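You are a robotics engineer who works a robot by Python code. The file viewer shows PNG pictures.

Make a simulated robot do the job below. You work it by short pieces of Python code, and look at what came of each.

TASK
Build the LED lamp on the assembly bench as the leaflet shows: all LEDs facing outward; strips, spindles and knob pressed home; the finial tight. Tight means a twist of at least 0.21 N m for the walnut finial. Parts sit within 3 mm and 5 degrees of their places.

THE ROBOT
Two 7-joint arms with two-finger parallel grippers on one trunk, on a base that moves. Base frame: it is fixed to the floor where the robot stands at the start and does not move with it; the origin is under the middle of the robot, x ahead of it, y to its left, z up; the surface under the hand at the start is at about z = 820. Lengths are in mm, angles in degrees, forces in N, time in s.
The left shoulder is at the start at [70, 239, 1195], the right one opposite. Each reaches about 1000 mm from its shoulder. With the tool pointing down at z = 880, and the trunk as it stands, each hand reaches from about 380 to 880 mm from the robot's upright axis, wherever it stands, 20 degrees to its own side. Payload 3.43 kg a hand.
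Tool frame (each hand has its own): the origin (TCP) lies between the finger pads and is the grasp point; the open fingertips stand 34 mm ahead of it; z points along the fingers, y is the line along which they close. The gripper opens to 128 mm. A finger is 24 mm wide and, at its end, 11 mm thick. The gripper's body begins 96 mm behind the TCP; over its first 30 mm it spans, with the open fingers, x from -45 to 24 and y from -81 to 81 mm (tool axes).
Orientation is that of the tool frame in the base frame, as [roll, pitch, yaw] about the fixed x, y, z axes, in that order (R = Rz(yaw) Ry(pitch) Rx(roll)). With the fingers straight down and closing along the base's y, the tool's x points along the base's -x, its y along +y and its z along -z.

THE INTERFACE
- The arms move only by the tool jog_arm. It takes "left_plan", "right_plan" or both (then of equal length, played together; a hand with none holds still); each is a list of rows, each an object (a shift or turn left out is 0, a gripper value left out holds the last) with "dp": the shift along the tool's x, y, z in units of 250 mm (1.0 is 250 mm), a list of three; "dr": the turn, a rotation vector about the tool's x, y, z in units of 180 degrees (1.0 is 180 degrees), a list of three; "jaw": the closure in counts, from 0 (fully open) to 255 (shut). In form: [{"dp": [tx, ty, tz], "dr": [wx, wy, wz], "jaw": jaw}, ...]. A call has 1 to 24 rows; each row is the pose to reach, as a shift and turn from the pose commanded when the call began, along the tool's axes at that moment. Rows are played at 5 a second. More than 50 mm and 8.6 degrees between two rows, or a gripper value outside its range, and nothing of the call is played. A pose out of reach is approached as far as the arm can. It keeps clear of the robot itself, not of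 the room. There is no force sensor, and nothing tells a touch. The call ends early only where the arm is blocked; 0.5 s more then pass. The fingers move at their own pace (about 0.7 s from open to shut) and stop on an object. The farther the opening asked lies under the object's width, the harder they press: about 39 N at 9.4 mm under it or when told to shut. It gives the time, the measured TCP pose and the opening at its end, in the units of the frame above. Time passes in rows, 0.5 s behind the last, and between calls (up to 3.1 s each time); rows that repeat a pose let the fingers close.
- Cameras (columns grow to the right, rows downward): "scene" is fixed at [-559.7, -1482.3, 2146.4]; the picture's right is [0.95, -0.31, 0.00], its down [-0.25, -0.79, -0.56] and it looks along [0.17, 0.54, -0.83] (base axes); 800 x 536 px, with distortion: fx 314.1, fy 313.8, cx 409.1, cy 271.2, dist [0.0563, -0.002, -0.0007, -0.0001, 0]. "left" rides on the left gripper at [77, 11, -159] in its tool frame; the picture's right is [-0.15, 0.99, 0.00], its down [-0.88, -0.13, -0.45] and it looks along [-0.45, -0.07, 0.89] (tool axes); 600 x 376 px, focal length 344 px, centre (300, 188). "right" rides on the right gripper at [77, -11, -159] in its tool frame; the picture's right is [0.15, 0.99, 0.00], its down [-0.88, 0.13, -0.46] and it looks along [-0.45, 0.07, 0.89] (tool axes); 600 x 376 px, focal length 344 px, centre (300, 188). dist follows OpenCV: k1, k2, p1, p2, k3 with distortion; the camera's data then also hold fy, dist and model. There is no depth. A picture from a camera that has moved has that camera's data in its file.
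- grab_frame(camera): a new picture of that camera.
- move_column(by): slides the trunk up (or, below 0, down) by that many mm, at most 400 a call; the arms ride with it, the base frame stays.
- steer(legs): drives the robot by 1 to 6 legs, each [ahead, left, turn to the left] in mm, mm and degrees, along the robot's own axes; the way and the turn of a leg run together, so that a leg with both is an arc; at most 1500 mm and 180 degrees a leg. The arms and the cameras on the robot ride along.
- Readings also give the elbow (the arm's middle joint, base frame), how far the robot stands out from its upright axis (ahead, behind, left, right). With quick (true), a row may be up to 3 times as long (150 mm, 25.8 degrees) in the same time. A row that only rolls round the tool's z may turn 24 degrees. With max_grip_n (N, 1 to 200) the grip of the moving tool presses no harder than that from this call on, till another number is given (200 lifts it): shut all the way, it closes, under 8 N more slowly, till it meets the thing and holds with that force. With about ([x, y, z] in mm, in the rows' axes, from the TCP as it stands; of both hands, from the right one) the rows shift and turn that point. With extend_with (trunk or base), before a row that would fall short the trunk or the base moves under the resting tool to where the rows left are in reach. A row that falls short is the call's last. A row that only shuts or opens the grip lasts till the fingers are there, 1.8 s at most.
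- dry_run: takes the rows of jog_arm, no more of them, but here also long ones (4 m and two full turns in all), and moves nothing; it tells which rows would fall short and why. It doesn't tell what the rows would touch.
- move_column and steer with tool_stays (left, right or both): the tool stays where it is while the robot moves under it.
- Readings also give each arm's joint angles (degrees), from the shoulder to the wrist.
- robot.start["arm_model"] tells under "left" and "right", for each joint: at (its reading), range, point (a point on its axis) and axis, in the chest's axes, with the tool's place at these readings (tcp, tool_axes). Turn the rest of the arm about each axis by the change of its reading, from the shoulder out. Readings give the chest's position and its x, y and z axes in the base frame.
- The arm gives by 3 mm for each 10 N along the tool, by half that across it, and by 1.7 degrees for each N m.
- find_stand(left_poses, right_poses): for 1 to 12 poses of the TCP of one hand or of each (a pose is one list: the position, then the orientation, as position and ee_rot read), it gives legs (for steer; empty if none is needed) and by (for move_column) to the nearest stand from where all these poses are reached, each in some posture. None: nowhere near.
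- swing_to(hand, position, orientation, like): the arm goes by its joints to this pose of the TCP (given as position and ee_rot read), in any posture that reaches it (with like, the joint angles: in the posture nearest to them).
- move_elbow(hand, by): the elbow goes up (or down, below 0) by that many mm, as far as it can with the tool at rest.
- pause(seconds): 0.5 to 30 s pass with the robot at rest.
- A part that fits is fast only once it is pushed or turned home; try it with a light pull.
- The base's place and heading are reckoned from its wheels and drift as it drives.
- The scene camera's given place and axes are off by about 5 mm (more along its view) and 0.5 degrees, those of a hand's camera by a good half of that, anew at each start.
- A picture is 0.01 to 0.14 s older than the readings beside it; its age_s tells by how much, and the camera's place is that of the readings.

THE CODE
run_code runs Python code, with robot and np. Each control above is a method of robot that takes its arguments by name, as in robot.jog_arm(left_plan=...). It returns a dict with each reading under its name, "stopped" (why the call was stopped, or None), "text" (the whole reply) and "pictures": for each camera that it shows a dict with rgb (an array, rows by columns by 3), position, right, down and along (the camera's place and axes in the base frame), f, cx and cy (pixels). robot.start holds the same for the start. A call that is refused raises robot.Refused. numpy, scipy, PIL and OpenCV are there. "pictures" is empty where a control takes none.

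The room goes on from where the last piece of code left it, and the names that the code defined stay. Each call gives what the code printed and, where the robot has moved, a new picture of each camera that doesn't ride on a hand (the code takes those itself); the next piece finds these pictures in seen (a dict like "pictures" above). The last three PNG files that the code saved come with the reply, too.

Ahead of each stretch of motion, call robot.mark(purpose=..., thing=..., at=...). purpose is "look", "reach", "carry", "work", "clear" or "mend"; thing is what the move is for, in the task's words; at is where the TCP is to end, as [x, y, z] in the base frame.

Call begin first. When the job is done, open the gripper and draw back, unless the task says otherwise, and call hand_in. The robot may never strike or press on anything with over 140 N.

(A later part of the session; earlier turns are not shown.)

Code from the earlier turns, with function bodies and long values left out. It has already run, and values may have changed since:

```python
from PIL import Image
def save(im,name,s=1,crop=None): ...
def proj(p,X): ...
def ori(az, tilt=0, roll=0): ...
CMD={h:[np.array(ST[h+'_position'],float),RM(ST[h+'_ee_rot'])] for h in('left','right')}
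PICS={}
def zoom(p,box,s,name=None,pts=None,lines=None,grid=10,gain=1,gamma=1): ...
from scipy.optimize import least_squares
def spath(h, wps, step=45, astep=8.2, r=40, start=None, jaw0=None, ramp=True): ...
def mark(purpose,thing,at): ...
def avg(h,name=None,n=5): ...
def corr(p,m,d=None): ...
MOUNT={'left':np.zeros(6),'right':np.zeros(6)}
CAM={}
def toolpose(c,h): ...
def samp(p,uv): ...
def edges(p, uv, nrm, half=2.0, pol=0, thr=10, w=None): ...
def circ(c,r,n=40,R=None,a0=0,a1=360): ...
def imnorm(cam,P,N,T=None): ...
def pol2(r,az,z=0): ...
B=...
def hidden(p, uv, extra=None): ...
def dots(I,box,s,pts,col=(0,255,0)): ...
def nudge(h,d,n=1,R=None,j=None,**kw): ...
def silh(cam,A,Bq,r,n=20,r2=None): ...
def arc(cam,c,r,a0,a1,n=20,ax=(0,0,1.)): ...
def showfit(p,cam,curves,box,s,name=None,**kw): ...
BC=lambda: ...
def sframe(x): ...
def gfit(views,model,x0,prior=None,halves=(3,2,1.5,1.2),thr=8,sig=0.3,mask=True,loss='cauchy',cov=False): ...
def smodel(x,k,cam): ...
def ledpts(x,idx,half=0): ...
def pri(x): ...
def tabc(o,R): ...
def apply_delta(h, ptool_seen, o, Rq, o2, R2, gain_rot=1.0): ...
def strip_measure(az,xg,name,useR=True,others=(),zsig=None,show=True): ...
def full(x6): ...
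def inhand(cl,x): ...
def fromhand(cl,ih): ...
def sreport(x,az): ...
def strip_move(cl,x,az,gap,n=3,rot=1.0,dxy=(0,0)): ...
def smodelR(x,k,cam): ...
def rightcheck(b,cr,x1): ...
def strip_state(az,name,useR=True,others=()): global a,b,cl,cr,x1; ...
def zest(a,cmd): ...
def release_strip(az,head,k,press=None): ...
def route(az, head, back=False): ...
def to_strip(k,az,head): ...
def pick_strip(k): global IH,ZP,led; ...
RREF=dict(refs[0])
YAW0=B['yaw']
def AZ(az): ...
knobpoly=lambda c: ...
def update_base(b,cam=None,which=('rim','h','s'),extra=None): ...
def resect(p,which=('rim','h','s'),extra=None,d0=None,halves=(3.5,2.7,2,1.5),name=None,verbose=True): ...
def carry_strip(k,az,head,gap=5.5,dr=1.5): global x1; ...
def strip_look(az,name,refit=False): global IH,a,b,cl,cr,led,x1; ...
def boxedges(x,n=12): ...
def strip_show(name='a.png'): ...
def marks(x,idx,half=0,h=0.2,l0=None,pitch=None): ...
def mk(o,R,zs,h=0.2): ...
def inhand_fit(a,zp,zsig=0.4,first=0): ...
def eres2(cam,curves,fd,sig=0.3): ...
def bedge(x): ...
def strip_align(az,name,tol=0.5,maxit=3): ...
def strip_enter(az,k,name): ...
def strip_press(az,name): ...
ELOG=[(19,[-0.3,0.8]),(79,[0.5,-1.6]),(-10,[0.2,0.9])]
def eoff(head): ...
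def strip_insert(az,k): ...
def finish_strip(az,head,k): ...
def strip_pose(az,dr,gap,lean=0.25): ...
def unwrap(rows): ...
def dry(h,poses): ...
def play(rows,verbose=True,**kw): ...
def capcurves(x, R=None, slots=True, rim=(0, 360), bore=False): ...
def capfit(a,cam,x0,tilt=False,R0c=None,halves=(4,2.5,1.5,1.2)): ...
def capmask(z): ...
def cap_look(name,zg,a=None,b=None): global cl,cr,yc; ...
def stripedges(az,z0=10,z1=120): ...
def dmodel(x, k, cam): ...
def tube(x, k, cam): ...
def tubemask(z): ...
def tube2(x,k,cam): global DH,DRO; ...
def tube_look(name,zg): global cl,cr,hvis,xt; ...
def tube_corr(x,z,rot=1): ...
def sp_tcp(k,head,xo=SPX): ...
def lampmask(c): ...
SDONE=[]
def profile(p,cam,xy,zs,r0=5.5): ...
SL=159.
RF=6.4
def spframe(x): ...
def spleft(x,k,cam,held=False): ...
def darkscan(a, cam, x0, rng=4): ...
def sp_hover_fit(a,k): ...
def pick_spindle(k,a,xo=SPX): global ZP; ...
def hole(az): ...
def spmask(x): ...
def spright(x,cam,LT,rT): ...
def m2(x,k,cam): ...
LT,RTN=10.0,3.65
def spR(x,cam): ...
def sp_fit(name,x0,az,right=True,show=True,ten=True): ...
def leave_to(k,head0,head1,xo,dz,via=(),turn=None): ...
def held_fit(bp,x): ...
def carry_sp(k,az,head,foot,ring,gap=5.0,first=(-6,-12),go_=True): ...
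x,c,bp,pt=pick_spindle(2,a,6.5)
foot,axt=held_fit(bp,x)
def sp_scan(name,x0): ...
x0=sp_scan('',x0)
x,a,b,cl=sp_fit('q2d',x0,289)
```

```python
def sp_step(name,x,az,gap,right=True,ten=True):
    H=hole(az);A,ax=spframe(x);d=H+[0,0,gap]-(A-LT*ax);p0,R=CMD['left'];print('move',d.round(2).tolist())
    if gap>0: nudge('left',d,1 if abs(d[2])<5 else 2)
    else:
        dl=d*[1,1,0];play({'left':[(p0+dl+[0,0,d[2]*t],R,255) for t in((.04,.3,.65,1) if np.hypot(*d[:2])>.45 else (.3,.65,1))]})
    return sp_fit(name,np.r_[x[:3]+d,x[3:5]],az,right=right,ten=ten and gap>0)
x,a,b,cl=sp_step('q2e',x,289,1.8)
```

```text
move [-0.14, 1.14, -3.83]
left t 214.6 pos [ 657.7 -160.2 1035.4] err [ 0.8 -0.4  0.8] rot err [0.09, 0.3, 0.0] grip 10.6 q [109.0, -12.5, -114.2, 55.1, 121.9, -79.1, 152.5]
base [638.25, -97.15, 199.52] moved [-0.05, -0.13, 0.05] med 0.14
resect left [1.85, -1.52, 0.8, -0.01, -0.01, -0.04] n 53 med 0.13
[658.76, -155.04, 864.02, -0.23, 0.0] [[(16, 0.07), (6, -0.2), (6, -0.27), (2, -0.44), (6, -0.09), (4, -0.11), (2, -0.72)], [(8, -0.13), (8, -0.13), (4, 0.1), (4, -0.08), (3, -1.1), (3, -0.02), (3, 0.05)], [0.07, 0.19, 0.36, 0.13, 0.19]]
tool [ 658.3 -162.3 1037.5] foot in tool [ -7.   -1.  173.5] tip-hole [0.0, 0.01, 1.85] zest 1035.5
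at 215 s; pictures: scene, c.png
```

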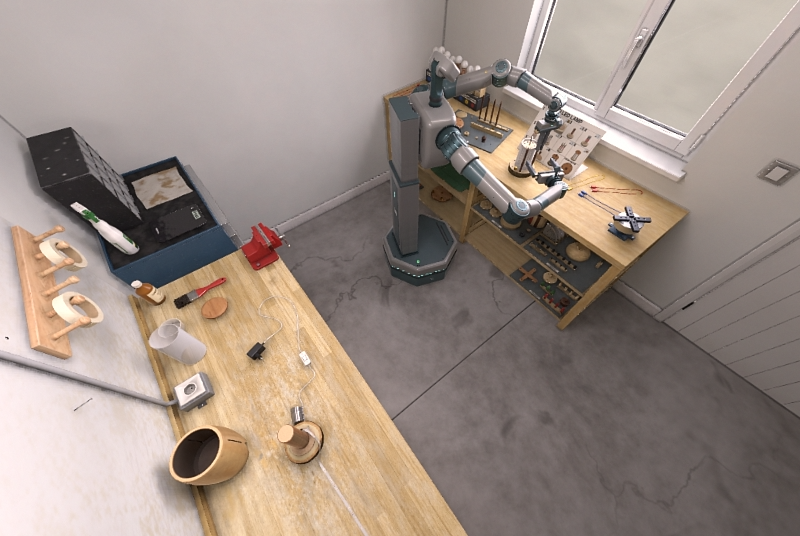

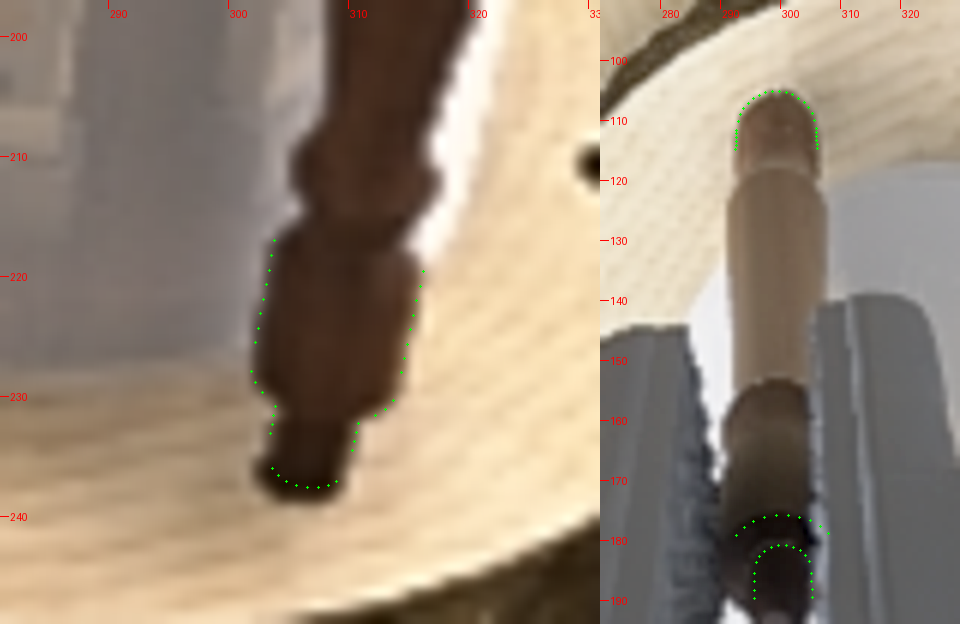

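```python
H=hole(289);uv=proj(RREF,H[None])[0];box=(uv[0]-12,uv[1]-14,uv[0]+12,uv[1]+8)
cv=[(circ(H,3.66,24)[0],)]
I=Image.new('RGB',(480*3,440))
for i,n in enumerate(['Rq2b','Rq2d','Rq2e']): I.paste(showfit(PICS[n],RREF,cv,box,20),(480*i,0))
I.save('c.png')
```

```text
at 215 s; pictures: c.png
```

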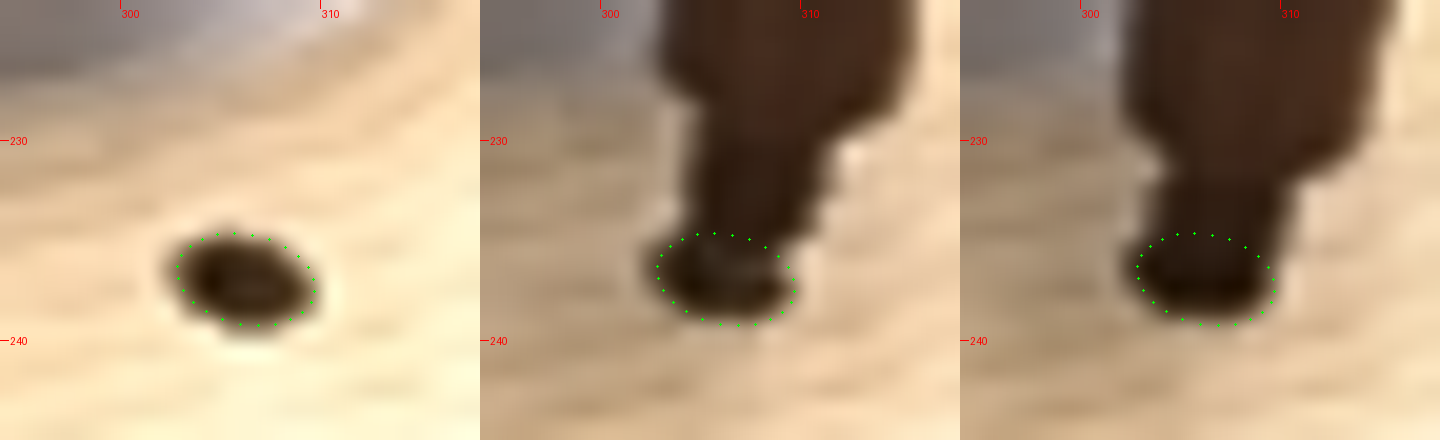

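```python
def sp_enter_press(k,x,az,head,extra=(0,0,0),right=True,over=8.0):
    H=hole(az);A,ax=spframe(x);d=H+[0,0,-4]-(A-LT*ax)+extra;p0,R=CMD['left'];dl=d*[1,1,0]
    play({'left':[(p0+dl+[0,0,d[2]*t],R,255) for t in((.04,.3,.65,1) if np.hypot(*d[:2])>.45 else (.25,.6,1))]})
    x1,a,b,cl=sp_fit('q%df'%k,np.r_[x[:3]+d,x[3:5]],az,right=right,ten=False)
    depth=B['z']+LT-x1[2];lag=toolpose(cl,'left')[0][2]-CMD['left'][0][2];print('depth',round(depth,2),'seen-cmd',round(lag,2))
    return x1,depth,lag,cl
def sp_press(k,x,az,right=True,over=8.0):
    p0,R=CMD['left'];rest=x[2]-B['z'];mark('work','spindle %d'%k,p0-[0,0,rest]);T=rest+over
    play({'left':[(p0-[0,0,T*t],R,255) for t in (.2,.43,.66,.87,1)]})
    x1,a,b,cl=sp_fit('q%dg'%k,np.r_[x[:2],B['z']+.2,x[3:5]],az,right=right,ten=False)
    lag=toolpose(cl,'left')[0][2]-CMD['left'][0][2];print('seen-cmd',round(lag,2),'force about',round((lag-2.3)/.3))
    return x1,lag
x,depth,lag,cl=sp_enter_press(2,x,289,92,extra=np.array([-.35,.05,0]))
if depth>2.2: x,lag=sp_press(2,x,289)
```

```text
left t 215.7 pos [ 656.3 -160.7 1029.5] err [-0.3 -0.9  0.8] rot err [-0.1, 0.1, 0.1] grip 10.6 q [108.7, -11.9, -114.2, 56.0, 121.5, -78.3, 152.8]
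base [638.29, -96.65, 199.46] moved [0.04, 0.5, -0.05] med 0.11
resect left [1.06, -2.27, 2.32, -0.01, -0.02, -0.03] n 51 med 0.12
[658.48, -154.41, 859.09, -0.92, -2.73] [[(16, -0.0), (6, -0.18), (6, -0.22), (1, -0.93), (8, 0.03), (4, -0.15), (2, 0.17)], [(8, -0.13), (8, -0.12), (3, -0.0), (3, -0.03)], [0.07, 0.15, 0.36, 0.13, 0.17]]
tool [ 658.1 -161.  1033. ] foot in tool [ -7.2  -0.9 173.9] tip-hole [-0.22, 0.34, -3.08] zest 1029.6
depth 3.08 seen-cmd 4.29
left t 216.9 pos [ 656.6 -161.4 1023.5] err [ 0.  -1.6  9.7] rot err [-0.1, -0.1, 0.1] grip 10.6 q [108.0, -12.1, -114.3, 56.0, 120.7, -77.9, 153.1]
base [638.96, -97.17, 199.21] moved [0.67, -0.52, -0.25] med 0.15
resect left [1.82, -1.65, 0.41, -0.01, -0.02, -0.04] n 54 med 0.07
[659.04, -155.39, 852.94, -1.58, -3.32] [[(16, -0.0), (6, -0.35), (6, -0.15), (1, -0.84), (8, 0.06), (4, -0.01), (1, 0.68)], [(8, -0.11), (8, -0.18), (3, 0.03), (3, -0.05)], [0.08, 0.17, 0.42, 0.16, 0.2]]
tool [ 658.  -162.2 1026.1] foot in tool [ -7.1  -0.6 173.2] tip-hole [-0.03, -0.0, -9.24] zest 1021.0
seen-cmd 12.31 force about 33
at 217 s; pictures: scene, c.png
```

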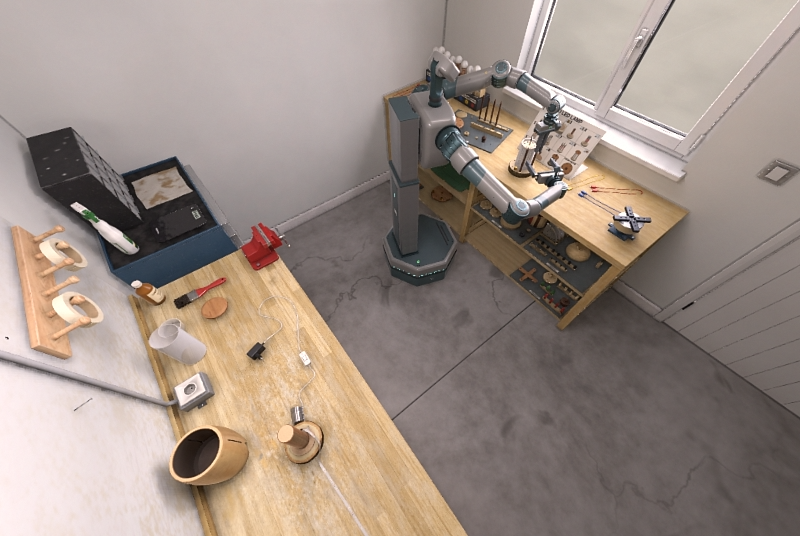

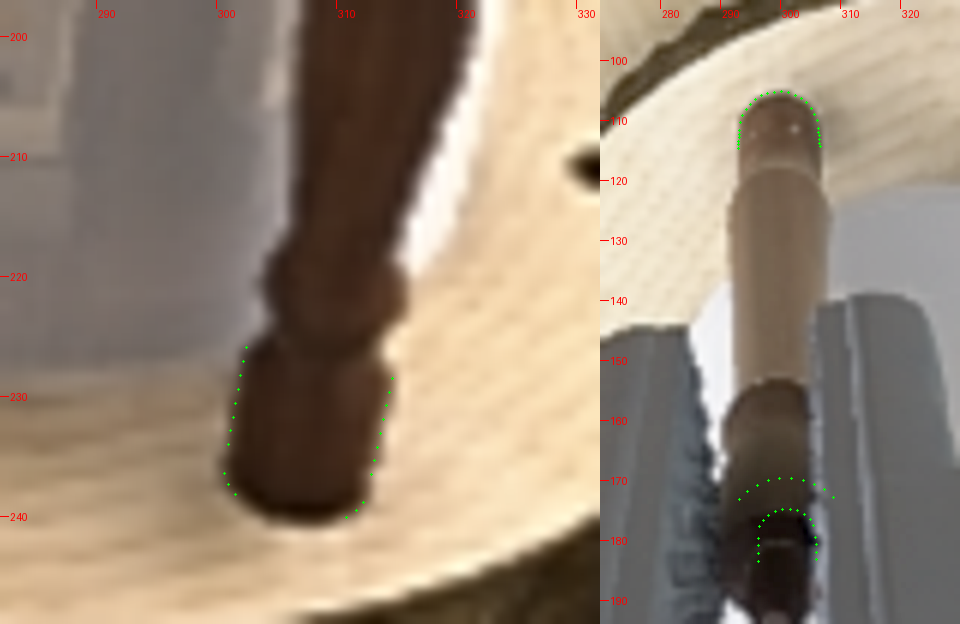

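```python
def sp_flush(name,az,right=True):
    a=PICS['L'+name];b=PICS['R'+name];cl=CAM['L'+name];H=hole(az)
    def mm(x,k,cam):
        A=np.array(x[:3]);ax=np.array([0,0,1.])
        return [(*arc(cam,A,RF,-70,70,16,ax),1)]+[(*s_,1) for s_ in silh(cam,A+2*ax,A+13*ax,RF,8)]
    x,info=gfit([(a,cl),(b,RREF)][:2 if right else 1],mm,H+[0,0,.3],halves=(2,1.5,1.2),thr=5,mask=False,cov=True)
    print('foot-hole',(x-H).round(2).tolist(),info)
    if right:
        x2,info=gfit([(b,RREF)],mm,H+[0,0,.3],prior=lambda x:(x[:2]-H[:2])*10,halves=(2,1.5,1.2),thr=5,mask=False);print('right only, xy on the hole',(x2-H).round(2).tolist())
    return x
sp_flush('q2g',289);
Bk=dict(B);update_base(PICS['Rq1g'],which=('rim','h'));sp_flush('q1g',229);B.update(Bk)
```

```text
foot-hole [-0.15, -0.18, 0.51] [[(16, 0.02), (8, -0.4), (8, -0.12)], [(16, -0.03), (8, -0.1), (8, -0.18)], [0.07, 0.14, 0.2]]
right only, xy on the hole [-0.02, 0.0, 0.31]
base [638.64, -97.32, 198.54] moved [-0.32, -0.14, -0.66] med 0.12
foot-hole [-0.08, -0.07, 0.2] [[(16, -0.14), (8, -0.44), (8, -0.04)], [(16, 0.04), (8, 0.02), (8, -0.19)], [0.08, 0.11, 0.17]]
right only, xy on the hole [0.03, -0.01, 0.18]
at 217 s; pictures: none, as the robot has not moved
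```

```python
ZAX=np.array([0,0,1.])
def blocked(cam,P,cyl,margin=2.0):
    c,r,z0,z1=cyl;Cc=cam['position'];D=Cc-P
    dz=np.where(np.abs(D[:,2])<1e-6,1e-6,D[:,2]);ta=(z0-margin-P[:,2])/dz;tb=(z1+margin-P[:,2])/dz
    t0=np.clip(np.minimum(ta,tb),0,1);t1=np.clip(np.maximum(ta,tb),0,1)
    t=np.clip(((c[:2]-P[:,:2])*D[:,:2]).sum(1)/(D[:,:2]**2).sum(1),t0,t1)
    return (np.linalg.norm(P[:,:2]+t[:,None]*D[:,:2]-c[:2],axis=1)<r+margin)&(t1>t0)
def lpos(x,r,az,z): return np.array([x[0],x[1],0])+pol2(r,az+x[2]-YAW0,z)
EXTRA_CYL=[]
def lamp_cyls(x,held=None):
    o={'dif':(np.array([x[0],x[1],0]),47.4,853,1010),'knob':(lpos(x,63.5,YAW0,0),8.2,853,873)}
    for az in SDONE: o[az]=(lpos(x,B['Rh'],az,0),6.9,853,1022)
    if held is not None: o['held']=(np.array(held[:3]),6.9,held[2]-1,held[2]+170);o['ten']=(np.array(held[:3]),3.7,held[2]-11,held[2])
    for i,e in enumerate(EXTRA_CYL): o['e%d'%i]=e
    return o
def lamp_feats(x,cam):
    C=np.array([x[0],x[1],B['z']]);o=[]
    P,N=circ(C,B['Rrim'],120);o.append((P,N,np.cross(ZAX,N),-1,'rim'))
    for az in (229,289,349,49,109,169):
        H=lpos(x,B['Rh'],az,B['z'])
        if az in SDONE:
            o.append((*arc(cam,H,RF+.1,-70,70,12),1,az));o+=[(*s_,1,az) for s_ in silh(cam,H+2*ZAX,H+13*ZAX,RF+.15,6)]
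        else:
            P,N=circ(H,B['rh'],16);o.append((P,N,np.cross(ZAX,N),1,'h'))
    return o
def lamp_find(p,cam,x,half,held):
    cy=lamp_cyls(x,held);fd=[]
    for P,N,T,pol,own in lamp_feats(x,cam):
        uv,nr=imnorm(cam,P,N,T);off,ok,g=edges(p,uv,nr,half,pol,10);ok&=~hidden(p,uv)
        for k,c in cy.items():
            if k!=own: ok&=~blocked(cam,P,c)
        fd.append((np.where(ok)[0],(uv+off[:,None]*nr)[ok],nr[ok]))
    return fd
def lamp_res(cam,F,fd): return np.concatenate([((proj(cam,c[0][i])-e)*nr).sum(1) for c,(i,e,nr) in zip(F,fd)])
def bx(): return np.array([B['x'],B['y'],B['yaw']])
def upd_base(b,held=None,cam=None,set_=True):
    cam=cam or RREF;x=bx();x0=x.copy()
    for half in(4,3,2,1.5):
        fd=lamp_find(b,cam,x,half,held)
        s=least_squares(lambda x:np.r_[lamp_res(cam,lamp_feats(x,cam),fd)/.4,(x-x0)*.01],x,loss='cauchy');x=s.x
    if set_: B.update(x=x[0],y=x[1],yaw=x[2])
    print('base',x.round(2).tolist(),'moved',(x-x0).round(2).tolist(),'med',(np.median(np.abs(s.fun))*.4).round(2),'n',[len(f[0]) for f in fd]);return fd
def resect2(p,held=None,name=None,verbose=True,halves=(3.5,2.7,2,1.5)):
    m=MOUNT[p['hand']];d=np.zeros(6);x=bx()
    for half in halves:
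        cam=corr(p,m,d);fd=lamp_find(p,cam,x,half,held);F=lamp_feats(x,cam)
        s=least_squares(lambda d:np.r_[lamp_res(corr(p,m,d),F,fd)/.4,d/np.array([2,2,1.2,.1,.1,.25])],d,loss='cauchy');d=s.x
    cam=corr(p,m,d);r=lamp_res(cam,F,fd);cam['d']=d;cam['fd']=fd;cam['med']=np.median(np.abs(r))
    if verbose or cam['med']>.25: print('resect',p['hand'],d.round(2).tolist(),'n',[len(f[0]) for f in fd],'med',cam['med'].round(2))
    if name: CAM[name]=cam
    return cam
import inspect
hx=np.r_[hole(289)]
fd=upd_base(PICS['Rq2g'],hx,set_=False);c2=resect2(PICS['Lq2g'],hx)
SDONE.append(289)
fd=upd_base(PICS['Rq2g'],None,set_=False);c2=resect2(PICS['Lq2g'],None)
box=(200,150,360,270);dots(zoom(PICS['Rq2g'],box,6),box,6,np.vstack([f[1] for f in fd])).save('a.png')
box=(240,70,410,220);dots(zoom(PICS['Lq2g'],box,6),box,6,np.vstack([f[1] for f in c2['fd']])).save('b.png')
```

```text
base [639.0, -97.1, 199.12] moved [0.04, 0.08, -0.09] med 0.15 n [81, 12, 6, 6, 0, 16, 0, 0, 0]
resect left [2.27, -1.63, 0.26, -0.01, -0.02, 0.15] n [56, 12, 6, 3, 0, 0, 0, 0, 0] med 0.1
base [638.99, -97.04, 199.18] moved [0.03, 0.14, -0.03] med 0.15 n [81, 12, 6, 6, 12, 6, 6, 16, 0, 0, 0]
resect left [2.32, -1.63, 0.18, -0.01, -0.01, 0.14] n [56, 12, 6, 3, 12, 6, 6, 0, 0, 0, 0] med 0.1
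at 217 s; pictures: a.png, b.png
```

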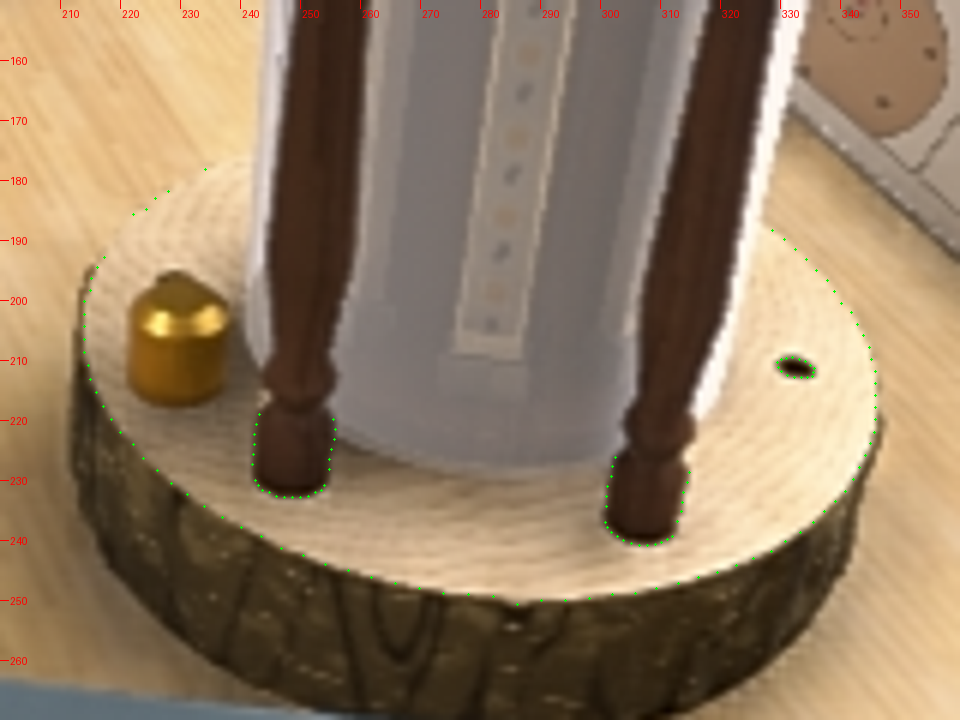

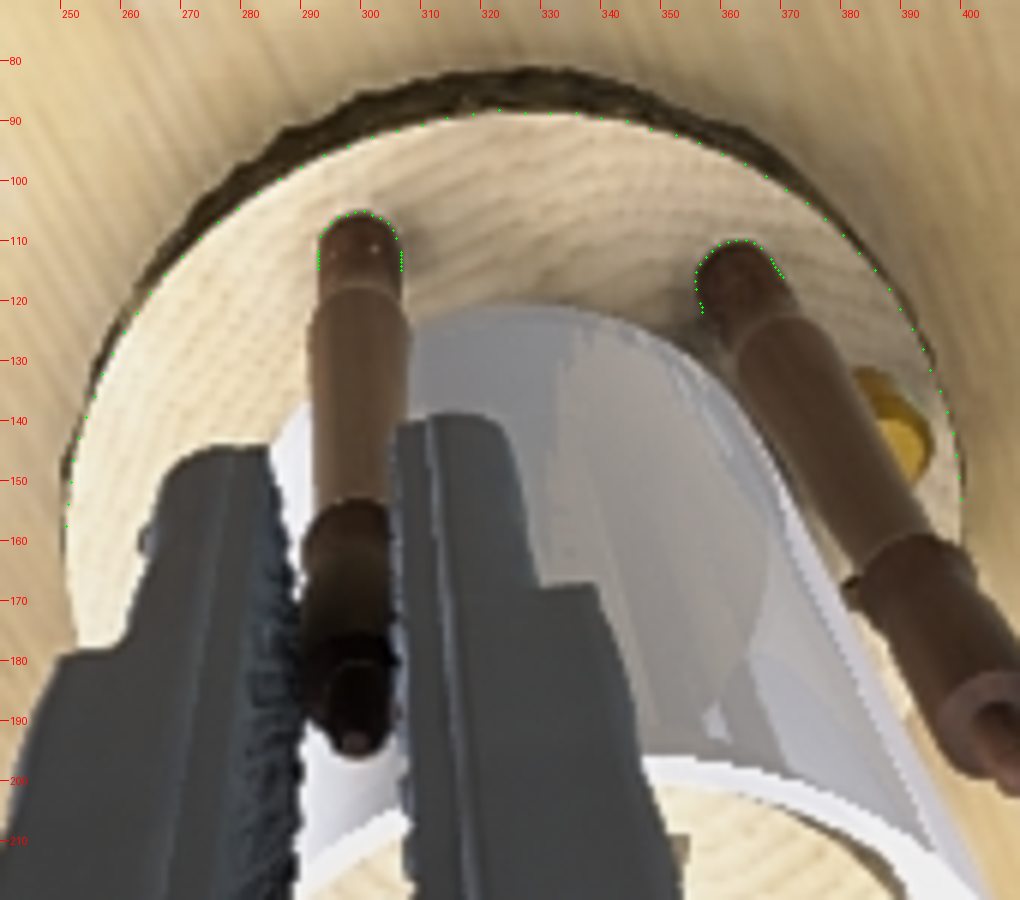

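```python
ELOG.append((92,[1.4,-2.6]))
def sp_fit(name,x0,az,right=True,show=True,ten=True):
    a=avg('left','L'+name,4);b=avg('right','R'+name,4)
    upd_base(b,x0[:3])
    cl=resect2(a,x0[:3],name='L'+name)
    p,R_=toolpose(cl,'left');A0=p+R_@foot;t0=(R_@axt)[:2]*SL;x0=np.r_[A0,t0]
    def mm(x,k,cam):
        if k==0: return spleft(x,0,cam,True)[:3]
        cv=spR(x,cam) if ten else spR(x,cam)[:2]+spR(x,cam)[5:]
        return cv
    x,info=gfit([(a,cl),(b,RREF)][:2 if right else 1],mm,x0,prior=lambda x:np.r_[(x[3:5]-t0)/.3,(x[2]-A0[2])/(1. if right else .05)],halves=(2.5,2,1.5,1.2),thr=5,mask=False,cov=True)
    A,ax=spframe(x);H=hole(az)
    print(x.round(2).tolist(),info);print('tool',p,'foot in tool',(R_.T@(A-p)).round(2).tolist(),'tip-hole',(A-LT*ax-H).round(2).tolist(),'zest',zest(a,CMD['left'][0]).round(1),'seen-cmd',(p-CMD['left'][0]).round(1))
    if show:
        uv=proj(RREF,H[None])[0];I1=showfit(b,RREF,mm(x,1,RREF),(uv[0]-25,uv[1]-40,uv[0]+25,uv[1]+12),12)
        I2=showfit(a,cl,mm(x,0,cl),(270,90,330,194),6,gamma=.7)
        I=Image.new('RGB',(I1.width+I2.width,max(I1.height,I2.height)));I.paste(I1,(0,0));I.paste(I2,(I1.width,0));I.save('c.png')
    return x,a,b,cl
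print(dry('left',[(CMD['left'][0]+[0,0,80],ori(92)),(sp_tcp(3,-11)+[0,0,70],ori(-11)),(sp_tcp(3,-11),ori(-11)),(sp_tcp(3,-11)+[0,0,55],ori(-11)),((572,-85,1060),ori(-11)),((572,-85,1015),ori(-11))]))
a=leave_to(3,92,-11,5,9.0)
b=avg('right','Rq3b',4);upd_base(b)
t,x,c=sp_hover_fit(a,3)
showfit(a,c,spleft(x,0,c),(220,70,400,220),6,'a.png',gamma=.7);save(b,'b.png',2)
```

```text
every row is in reach
left t 221.9 pos [ 681.6  371.7 1057.5] err [-1.7 -0.4  2.2] rot err [0.22, 0.06, -0.0] grip 20.8 q [109.3, 45.8, -107.7, 80.4, 103.5, -88.7, 21.3]
base [638.11, -97.23, 199.13] moved [-0.85, -0.06, -0.08] med 0.16 n [81, 12, 6, 5, 12, 6, 6, 16, 0, 0, 0]
rack fit [687.96, 370.7, 841.6, -1.35, 0.24] grip point in tool [-4.57, 0.06, 66.95] [[(16, 0.01), (6, 0.05), (6, 0.05), (4, -0.38), (5, -0.3), (10, -0.06), (8, -0.2), (8, -0.3)]]
at 222 s; pictures: scene, a.png, b.png
```

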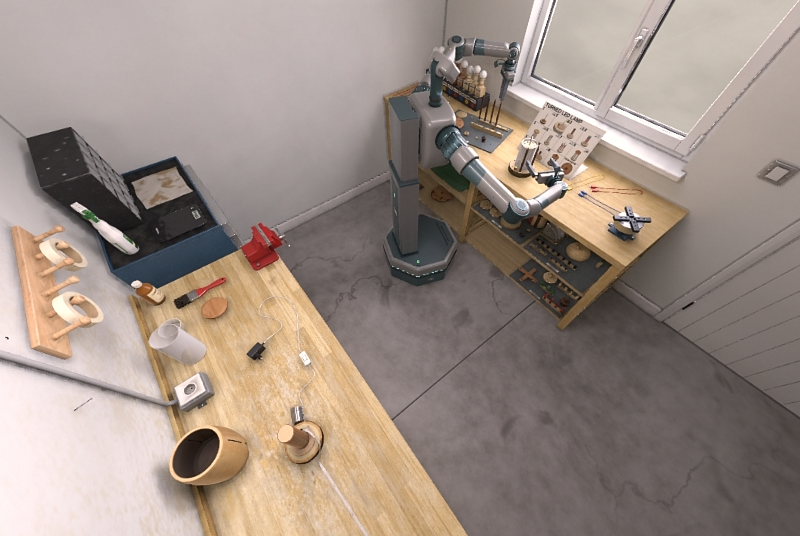

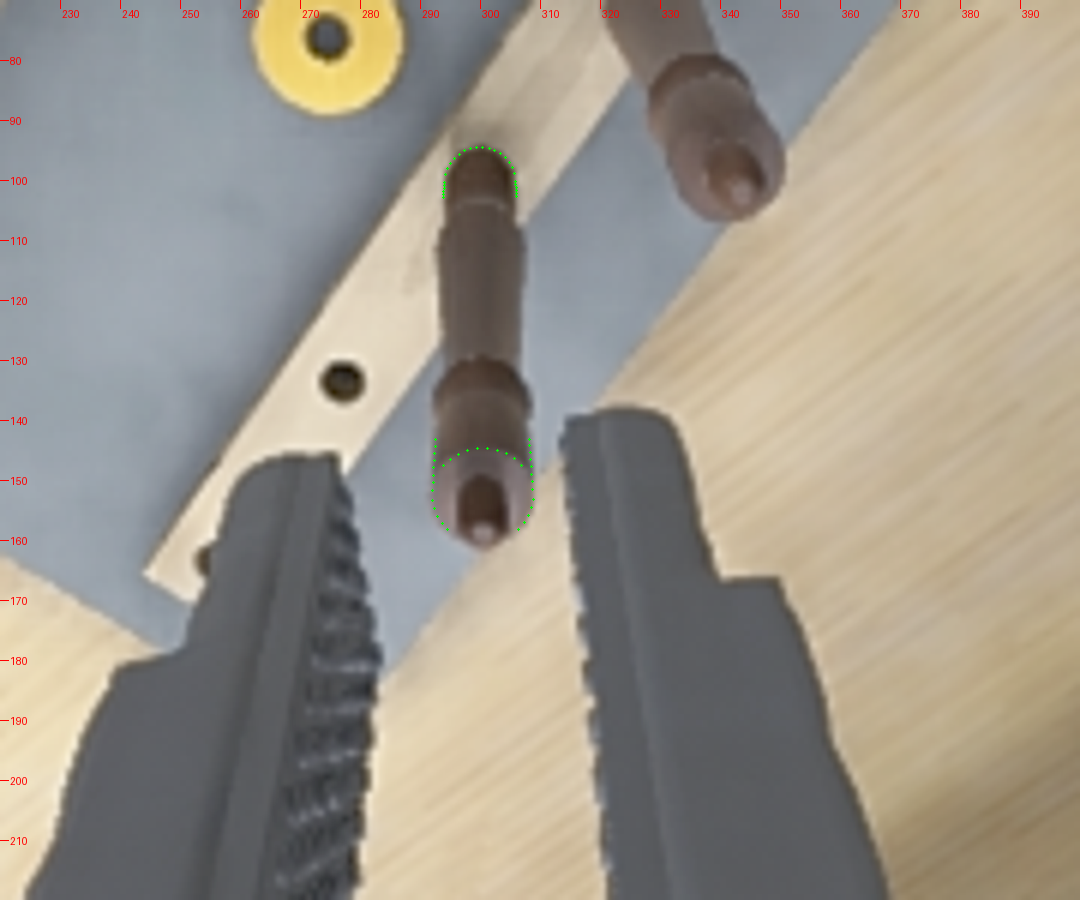

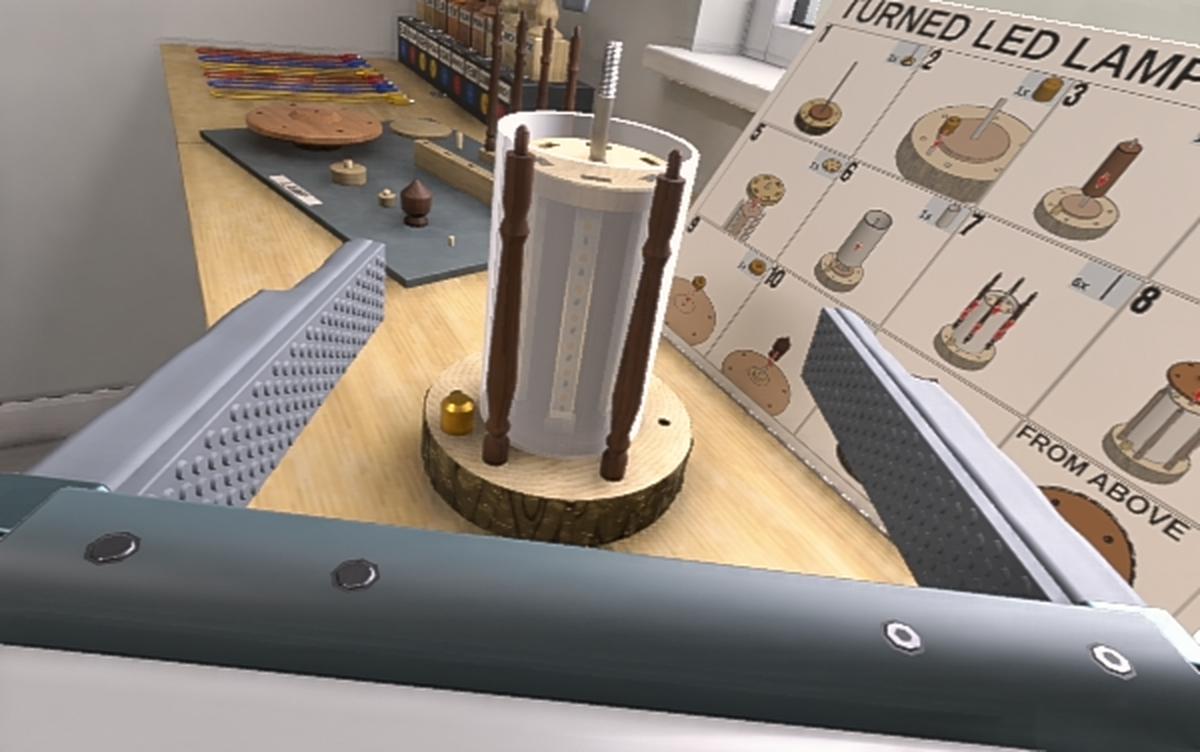

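```python
x,c,bp,pt=pick_spindle(3,a,5)
foot,axt=held_fit(bp,x);print(foot)
assert 9.5<bp['grip']<12 and abs(foot[0]+5)<3 and abs(foot[1]+1)<2
if np.hypot(*axt[:2])>0.012: axt=np.array([0,0,-1.])
x0=carry_sp(3,169,-11,foot,[(112,135,0,45),(84,163,-3,25)],gap=4.5)
x,a,b,cl=sp_fit('q3d',x0,169);save(a,'a.png',2)
```

```text
rack fit [687.96, 370.7, 841.6, -1.35, 0.24] grip point in tool [-4.57, 0.06, 66.95] [[(16, 0.01), (6, 0.05), (6, 0.05), (4, -0.38), (5, -0.3), (10, -0.06), (8, -0.2), (8, -0.3)]]
left t 223.8 pos [ 681.9  372.9 1012.7] err [-1.2 -0.2 -0.6] rot err [0.22, 0.06, 0.1] grip 11.0 q [106.5, 46.4, -109.4, 81.9, 102.0, -84.5, 22.0]
held [688.68, 371.43, 841.6, -0.69, 0.39] foot in tool [-7.95, -1.51, 174.17] axis [0.0058, 0.0047, -1.0] [[(16, 0.01), (6, -0.18), (6, -0.26), (6, -0.13), (9, 0.07), (4, -0.17), (4, -0.05)]]
[ -8.   -1.5 173.7]
[(470, 83, 836), (469, 83, 850), (462, 83, 871), (434, 84, 884), (393, 86, 884), (351, 88, 884), (310, 90, 884), (270, 93, 884), (230, 97, 884), (193, 102, 884), (157, 110, 884), (127, 123, 884), (105, 137, 883), (92, 149, 882), (81, 161, 877), (73, 165, 869), (65, 168, 859), (61, 169, 854)]
left t 227.9 pos [ 568.9  -84.9 1038.5] err [-1.2 -1.6  0.1] rot err [0.31, 0.04, 0.1] grip 11.0 q [109.0, 4.2, -103.5, 88.8, 109.3, -79.1, 69.5]
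base [638.18, -96.53, 199.18] moved [0.07, 0.7, 0.05] med 0.14 n [75, 12, 6, 6, 12, 6, 6, 16, 0, 0, 0]
resect left [0.83, 1.13, 0.51, 0.0, -0.02, 0.12] n [66, 12, 6, 6, 0, 0, 0, 0, 0, 16, 0] med 0.11
[576.43, -84.49, 867.12, -0.52, 0.08] [[(16, 0.04), (6, -0.16), (6, -0.41)], [(8, -0.07), (8, -0.04), (4, 0.03), (4, 0.04), (7, 0.07), (3, -0.13), (3, -0.04)], [0.06, 0.1, 0.19, 0.3, 0.3]]
tool [ 569.3  -82.7 1040.6] foot in tool [-7.72, -1.25, 173.43] tip-hole [-1.38, 0.51, 4.95] zest 1039.0 seen-cmd [-0.8  0.6  2.2]
at 228 s; pictures: scene, c.png, a.png
```

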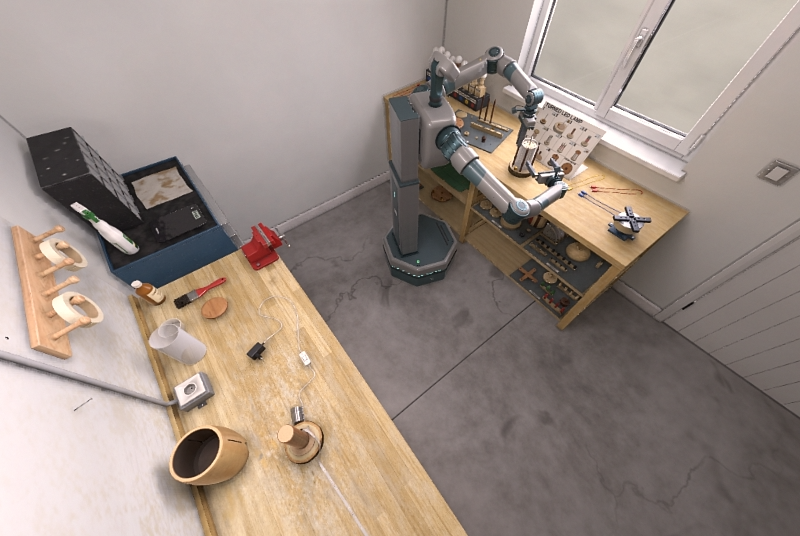

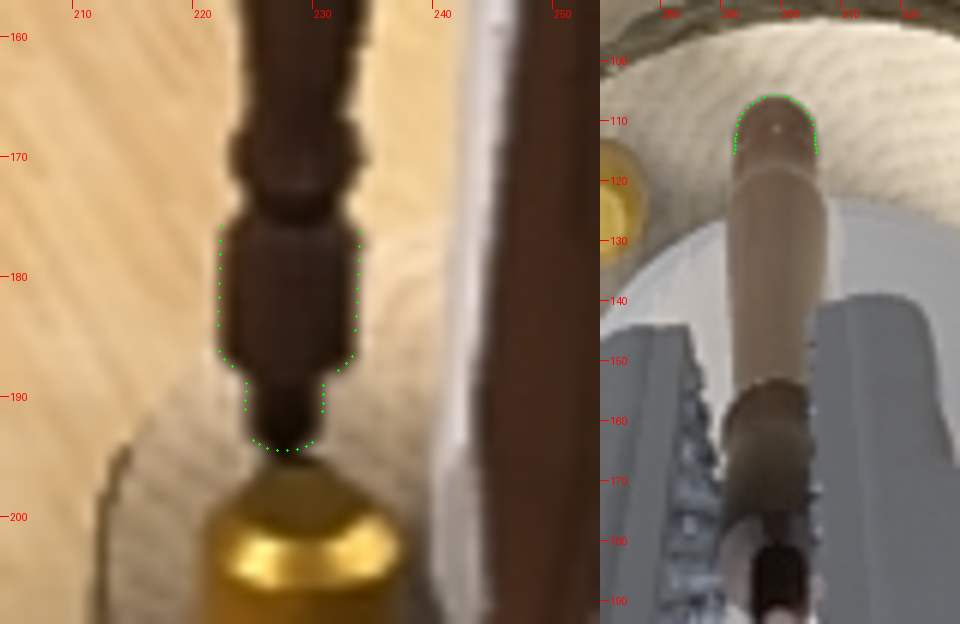

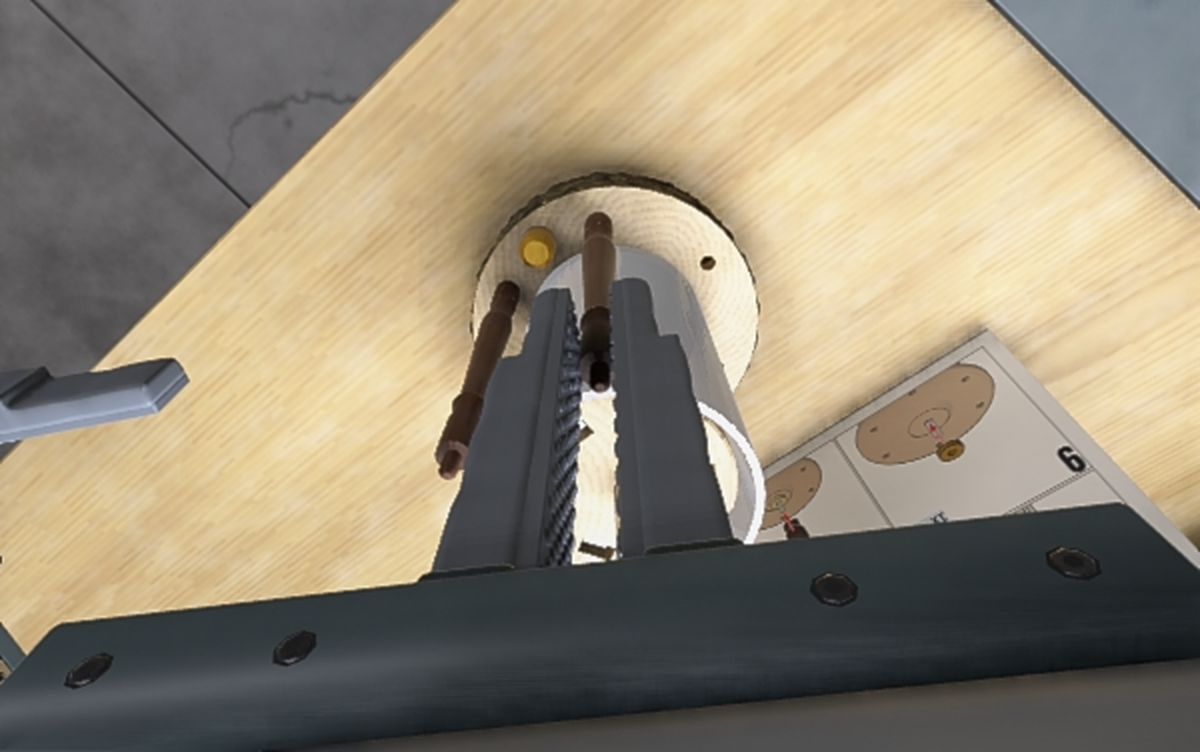

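```python
def sp_insert(k,x,az,head,right=True):
    global foot
    for it in range(3):
        x,a,b,cl=sp_step('q%de'%k,x,az,1.8-0.4*it,right=right,ten=False)
        A,ax=spframe(x);e=A-LT*ax-hole(az)
        if np.hypot(*e[:2])<1.2: break
    else: raise RuntimeError('not centred')
    x,depth,lag,cl=sp_enter_press(k,x,az,head,right=right)
    if depth<2.2: print('NOT IN');return x,None
    return sp_press(k,x,az,right=right)
foot=np.array([-7.8,-1.3,173.5])
x,lag=sp_insert(3,x,169,-11)
```

```text
move [1.38, -0.51, -3.15]
left t 228.4 pos [ 570.6  -85.4 1036.6] err [-0.9 -1.6  1.3] rot err [0.22, 0.06, 0.1] grip 11.0 q [108.6, 4.1, -103.6, 88.5, 109.1, -79.0, 69.4]
base [638.38, -96.57, 199.12] moved [0.2, -0.05, -0.06] med 0.15 n [76, 12, 6, 6, 12, 6, 6, 16, 0, 0, 0]
resect left [0.23, 0.6, 1.36, 0.02, -0.02, 0.05] n [66, 12, 6, 6, 0, 0, 0, 0, 0, 16, 0] med 0.12
[578.61, -84.94, 863.61, -0.29, 0.15] [[(16, -0.08), (6, -0.13), (6, -0.53)], [(8, -0.04), (8, -0.11), (3, -0.07), (3, 0.13)], [0.08, 0.1, 0.29, 0.3, 0.3]]
tool [ 571.6  -83.1 1037.9] foot in tool [-7.94, -1.21, 174.28] tip-hole [0.57, 0.04, 1.43] zest 1036.1 seen-cmd [0.1 0.7 2.7]
left t 230.3 pos [ 570.6  -85.  1029.2] err [-0.3 -1.2 -0.6] rot err [-0.04, 0.31, 0.1] grip 11.0 q [108.1, 4.3, -103.8, 88.8, 108.6, -78.6, 69.5]
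base [638.39, -96.91, 199.13] moved [0.01, -0.34, 0.0] med 0.15 n [75, 12, 6, 5, 12, 6, 6, 16, 0, 0, 0]
resect left [0.05, 0.34, 0.06, 0.03, -0.01, -0.02] n [65, 12, 6, 6, 0, 0, 0, 0, 0, 16, 0] med 0.12
[578.31, -85.29, 857.33, -0.2, 0.72] [[(16, -0.01), (6, -0.22), (6, -0.38)], [(8, 0.0), (8, 0.02), (3, -0.0), (3, 0.08)], [0.08, 0.1, 0.28, 0.3, 0.3]]
tool [ 571.5  -83.  1031.3] foot in tool [-7.75, -1.04, 173.93] tip-hole [0.26, -0.02, -4.85] zest 1030.1 seen-cmd [0.6 0.8 1.5]
depth 4.85 seen-cmd 1.46
left t 231.5 pos [ 569.6  -84.4 1024.9] err [-1.3 -0.6  8.2] rot err [-0.14, -0.18, -0.2] grip 11.0 q [107.5, 4.4, -103.9, 89.0, 107.8, -78.1, 69.6]
base [638.96, -97.39, 199.06] moved [0.56, -0.48, -0.06] med 0.15 n [76, 12, 6, 5, 12, 6, 6, 16, 0, 0, 0]
resect left [0.21, 0.16, 0.2, 0.01, -0.01, 0.1] n [64, 12, 6, 6, 0, 0, 0, 0, 0, 16, 0] med 0.1
[578.86, -85.88, 850.53, -1.23, 1.29] [[(16, 0.02), (6, -0.31), (6, -0.39)], [(8, 0.01), (8, 0.04), (1, -1.12), (2, 0.35)], [0.11, 0.12, 0.69, 0.3, 0.3]]
tool [ 570.9  -83.  1026.5] foot in tool [-7.79, -0.93, 175.98] tip-hole [0.3, -0.23, -11.65] zest 1022.6 seen-cmd [-0.1  0.8  9.8]
seen-cmd 9.81 force about 25
at 232 s; pictures: scene, c.png
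```

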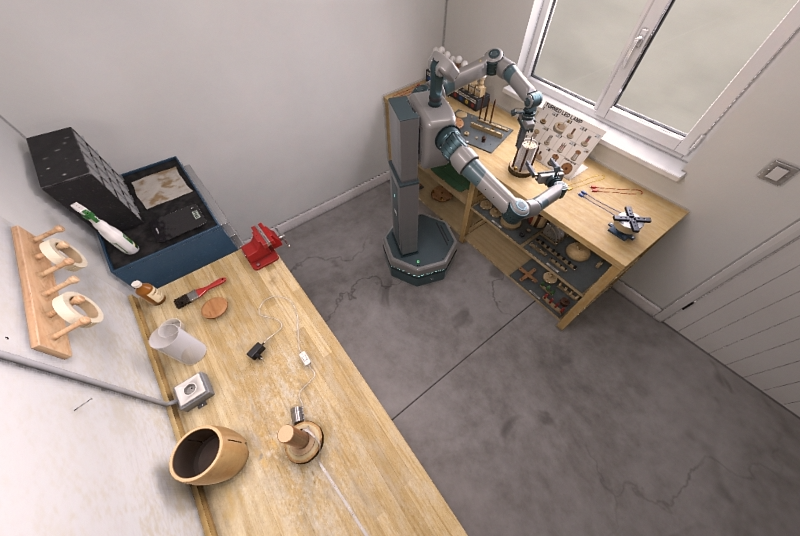

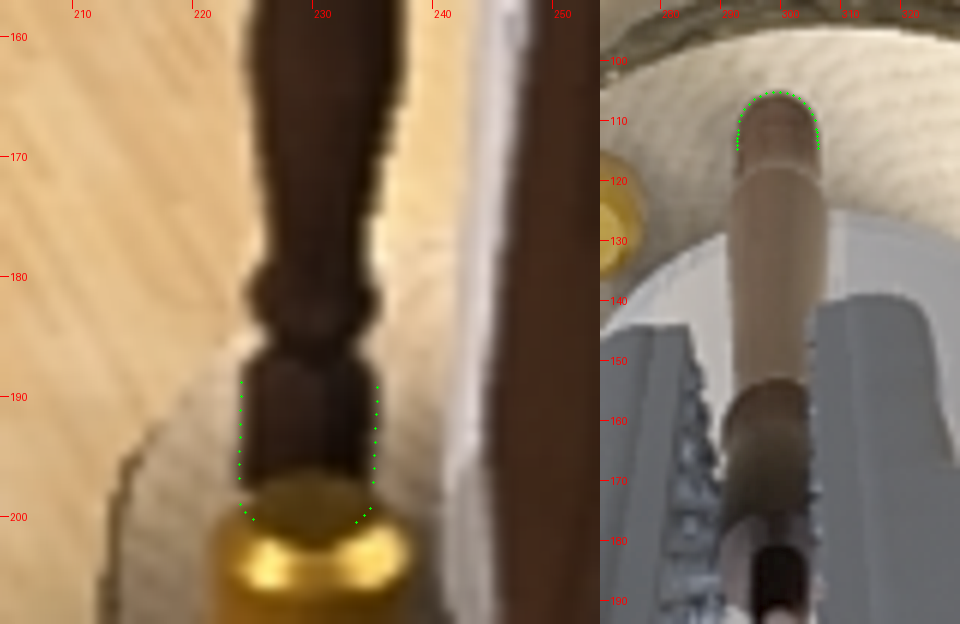

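```python
def width_profile(p,cam,xy,z0,z1,dz=0.25):
    zs=np.arange(z0,z1,dz);v=cam['position'][:2]-xy[:2];v/=np.linalg.norm(v);s=np.array([-v[1],v[0],0]);out=[]
    t=np.arange(-9,9.01,.2)
    for z in zs:
        P=np.r_[xy[:2],z]+t[:,None]*s;g=samp(p,proj(cam,P)).mean(1);lo=np.median(g[np.abs(t)<2.5]);w=0
        for side in(t<0,t>=0):
            hi=np.median(g[side&(np.abs(t)>7.6)]);w+=np.clip((hi-g[side])/max(hi-lo,10),0,1).sum()*.2
        out.append(w/2)
    return zs,np.array(out)
def neck(p,cam,xy,zf):
    zs,w=width_profile(p,cam,xy,zf+12,zf+26);i=np.argmin(np.convolve(w,np.ones(5)/5,'same')[3:-3])+3;c=np.polyfit(zs[max(i-5,0):i+6]-zs[i],w[max(i-5,0):i+6],2);return zs[i]-c[1]/2/c[0]
b=PICS['Rq3g']
print([round(neck(b,RREF,hole(az),852.2)-852.2,2) for az in(229,289,169)])
print(neck(PICS['Rq3d'],RREF,np.array([576.43,-84.49]),867.1)-867.12)
```

```text
[np.float64(26.34), np.float64(16.19), np.float64(16.03)]
15.719027134886119
at 232 s; pictures: none, as the robot has not moved
```

```python
SDONE.append(169);ELOG.append((-11,[0.2,0.7]))
print(dry('left',[(CMD['left'][0]+[0,0,80],ori(-11)),(sp_tcp(4,-71)+[0,0,70],ori(-71)),(sp_tcp(4,-71),ori(-71)),(sp_tcp(4,-71)+[0,0,55],ori(-71)),((616,-33,1060),ori(-71)),((616,-33,1015),ori(-71))]))
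a=leave_to(4,-11,-71,5,6.8)
b=avg('right','Rq4b',4);upd_base(b)
t,x,c=sp_hover_fit(a,4)
showfit(a,c,spleft(x,0,c),(220,50,400,200),6,'a.png',gamma=.7);save(b,'b.png',2)
```

```text
every row is in reach
left t 237.3 pos [ 660.7  408.6 1053.9] err [ 0.4 -2.5 -1.4] rot err [0.19, 0.07, 0.3] grip 20.5 q [105.9, 51.6, -101.5, 83.7, 99.3, -92.2, -39.5]
base [638.47, -97.69, 199.07] moved [-0.49, -0.3, 0.0] med 0.15 n [76, 12, 6, 6, 12, 6, 6, 16, 0, 0, 0, 4, 3]
rack fit [661.9, 406.8, 841.6, -0.55, 0.92] grip point in tool [-2.31, -0.4, 64.24] [[(16, 0.05), (6, -0.19), (6, -0.17), (5, -0.48), (5, -0.48), (6, -0.12), (4, -0.23), (8, -0.07)]]
at 237 s; pictures: scene, a.png, b.png
```

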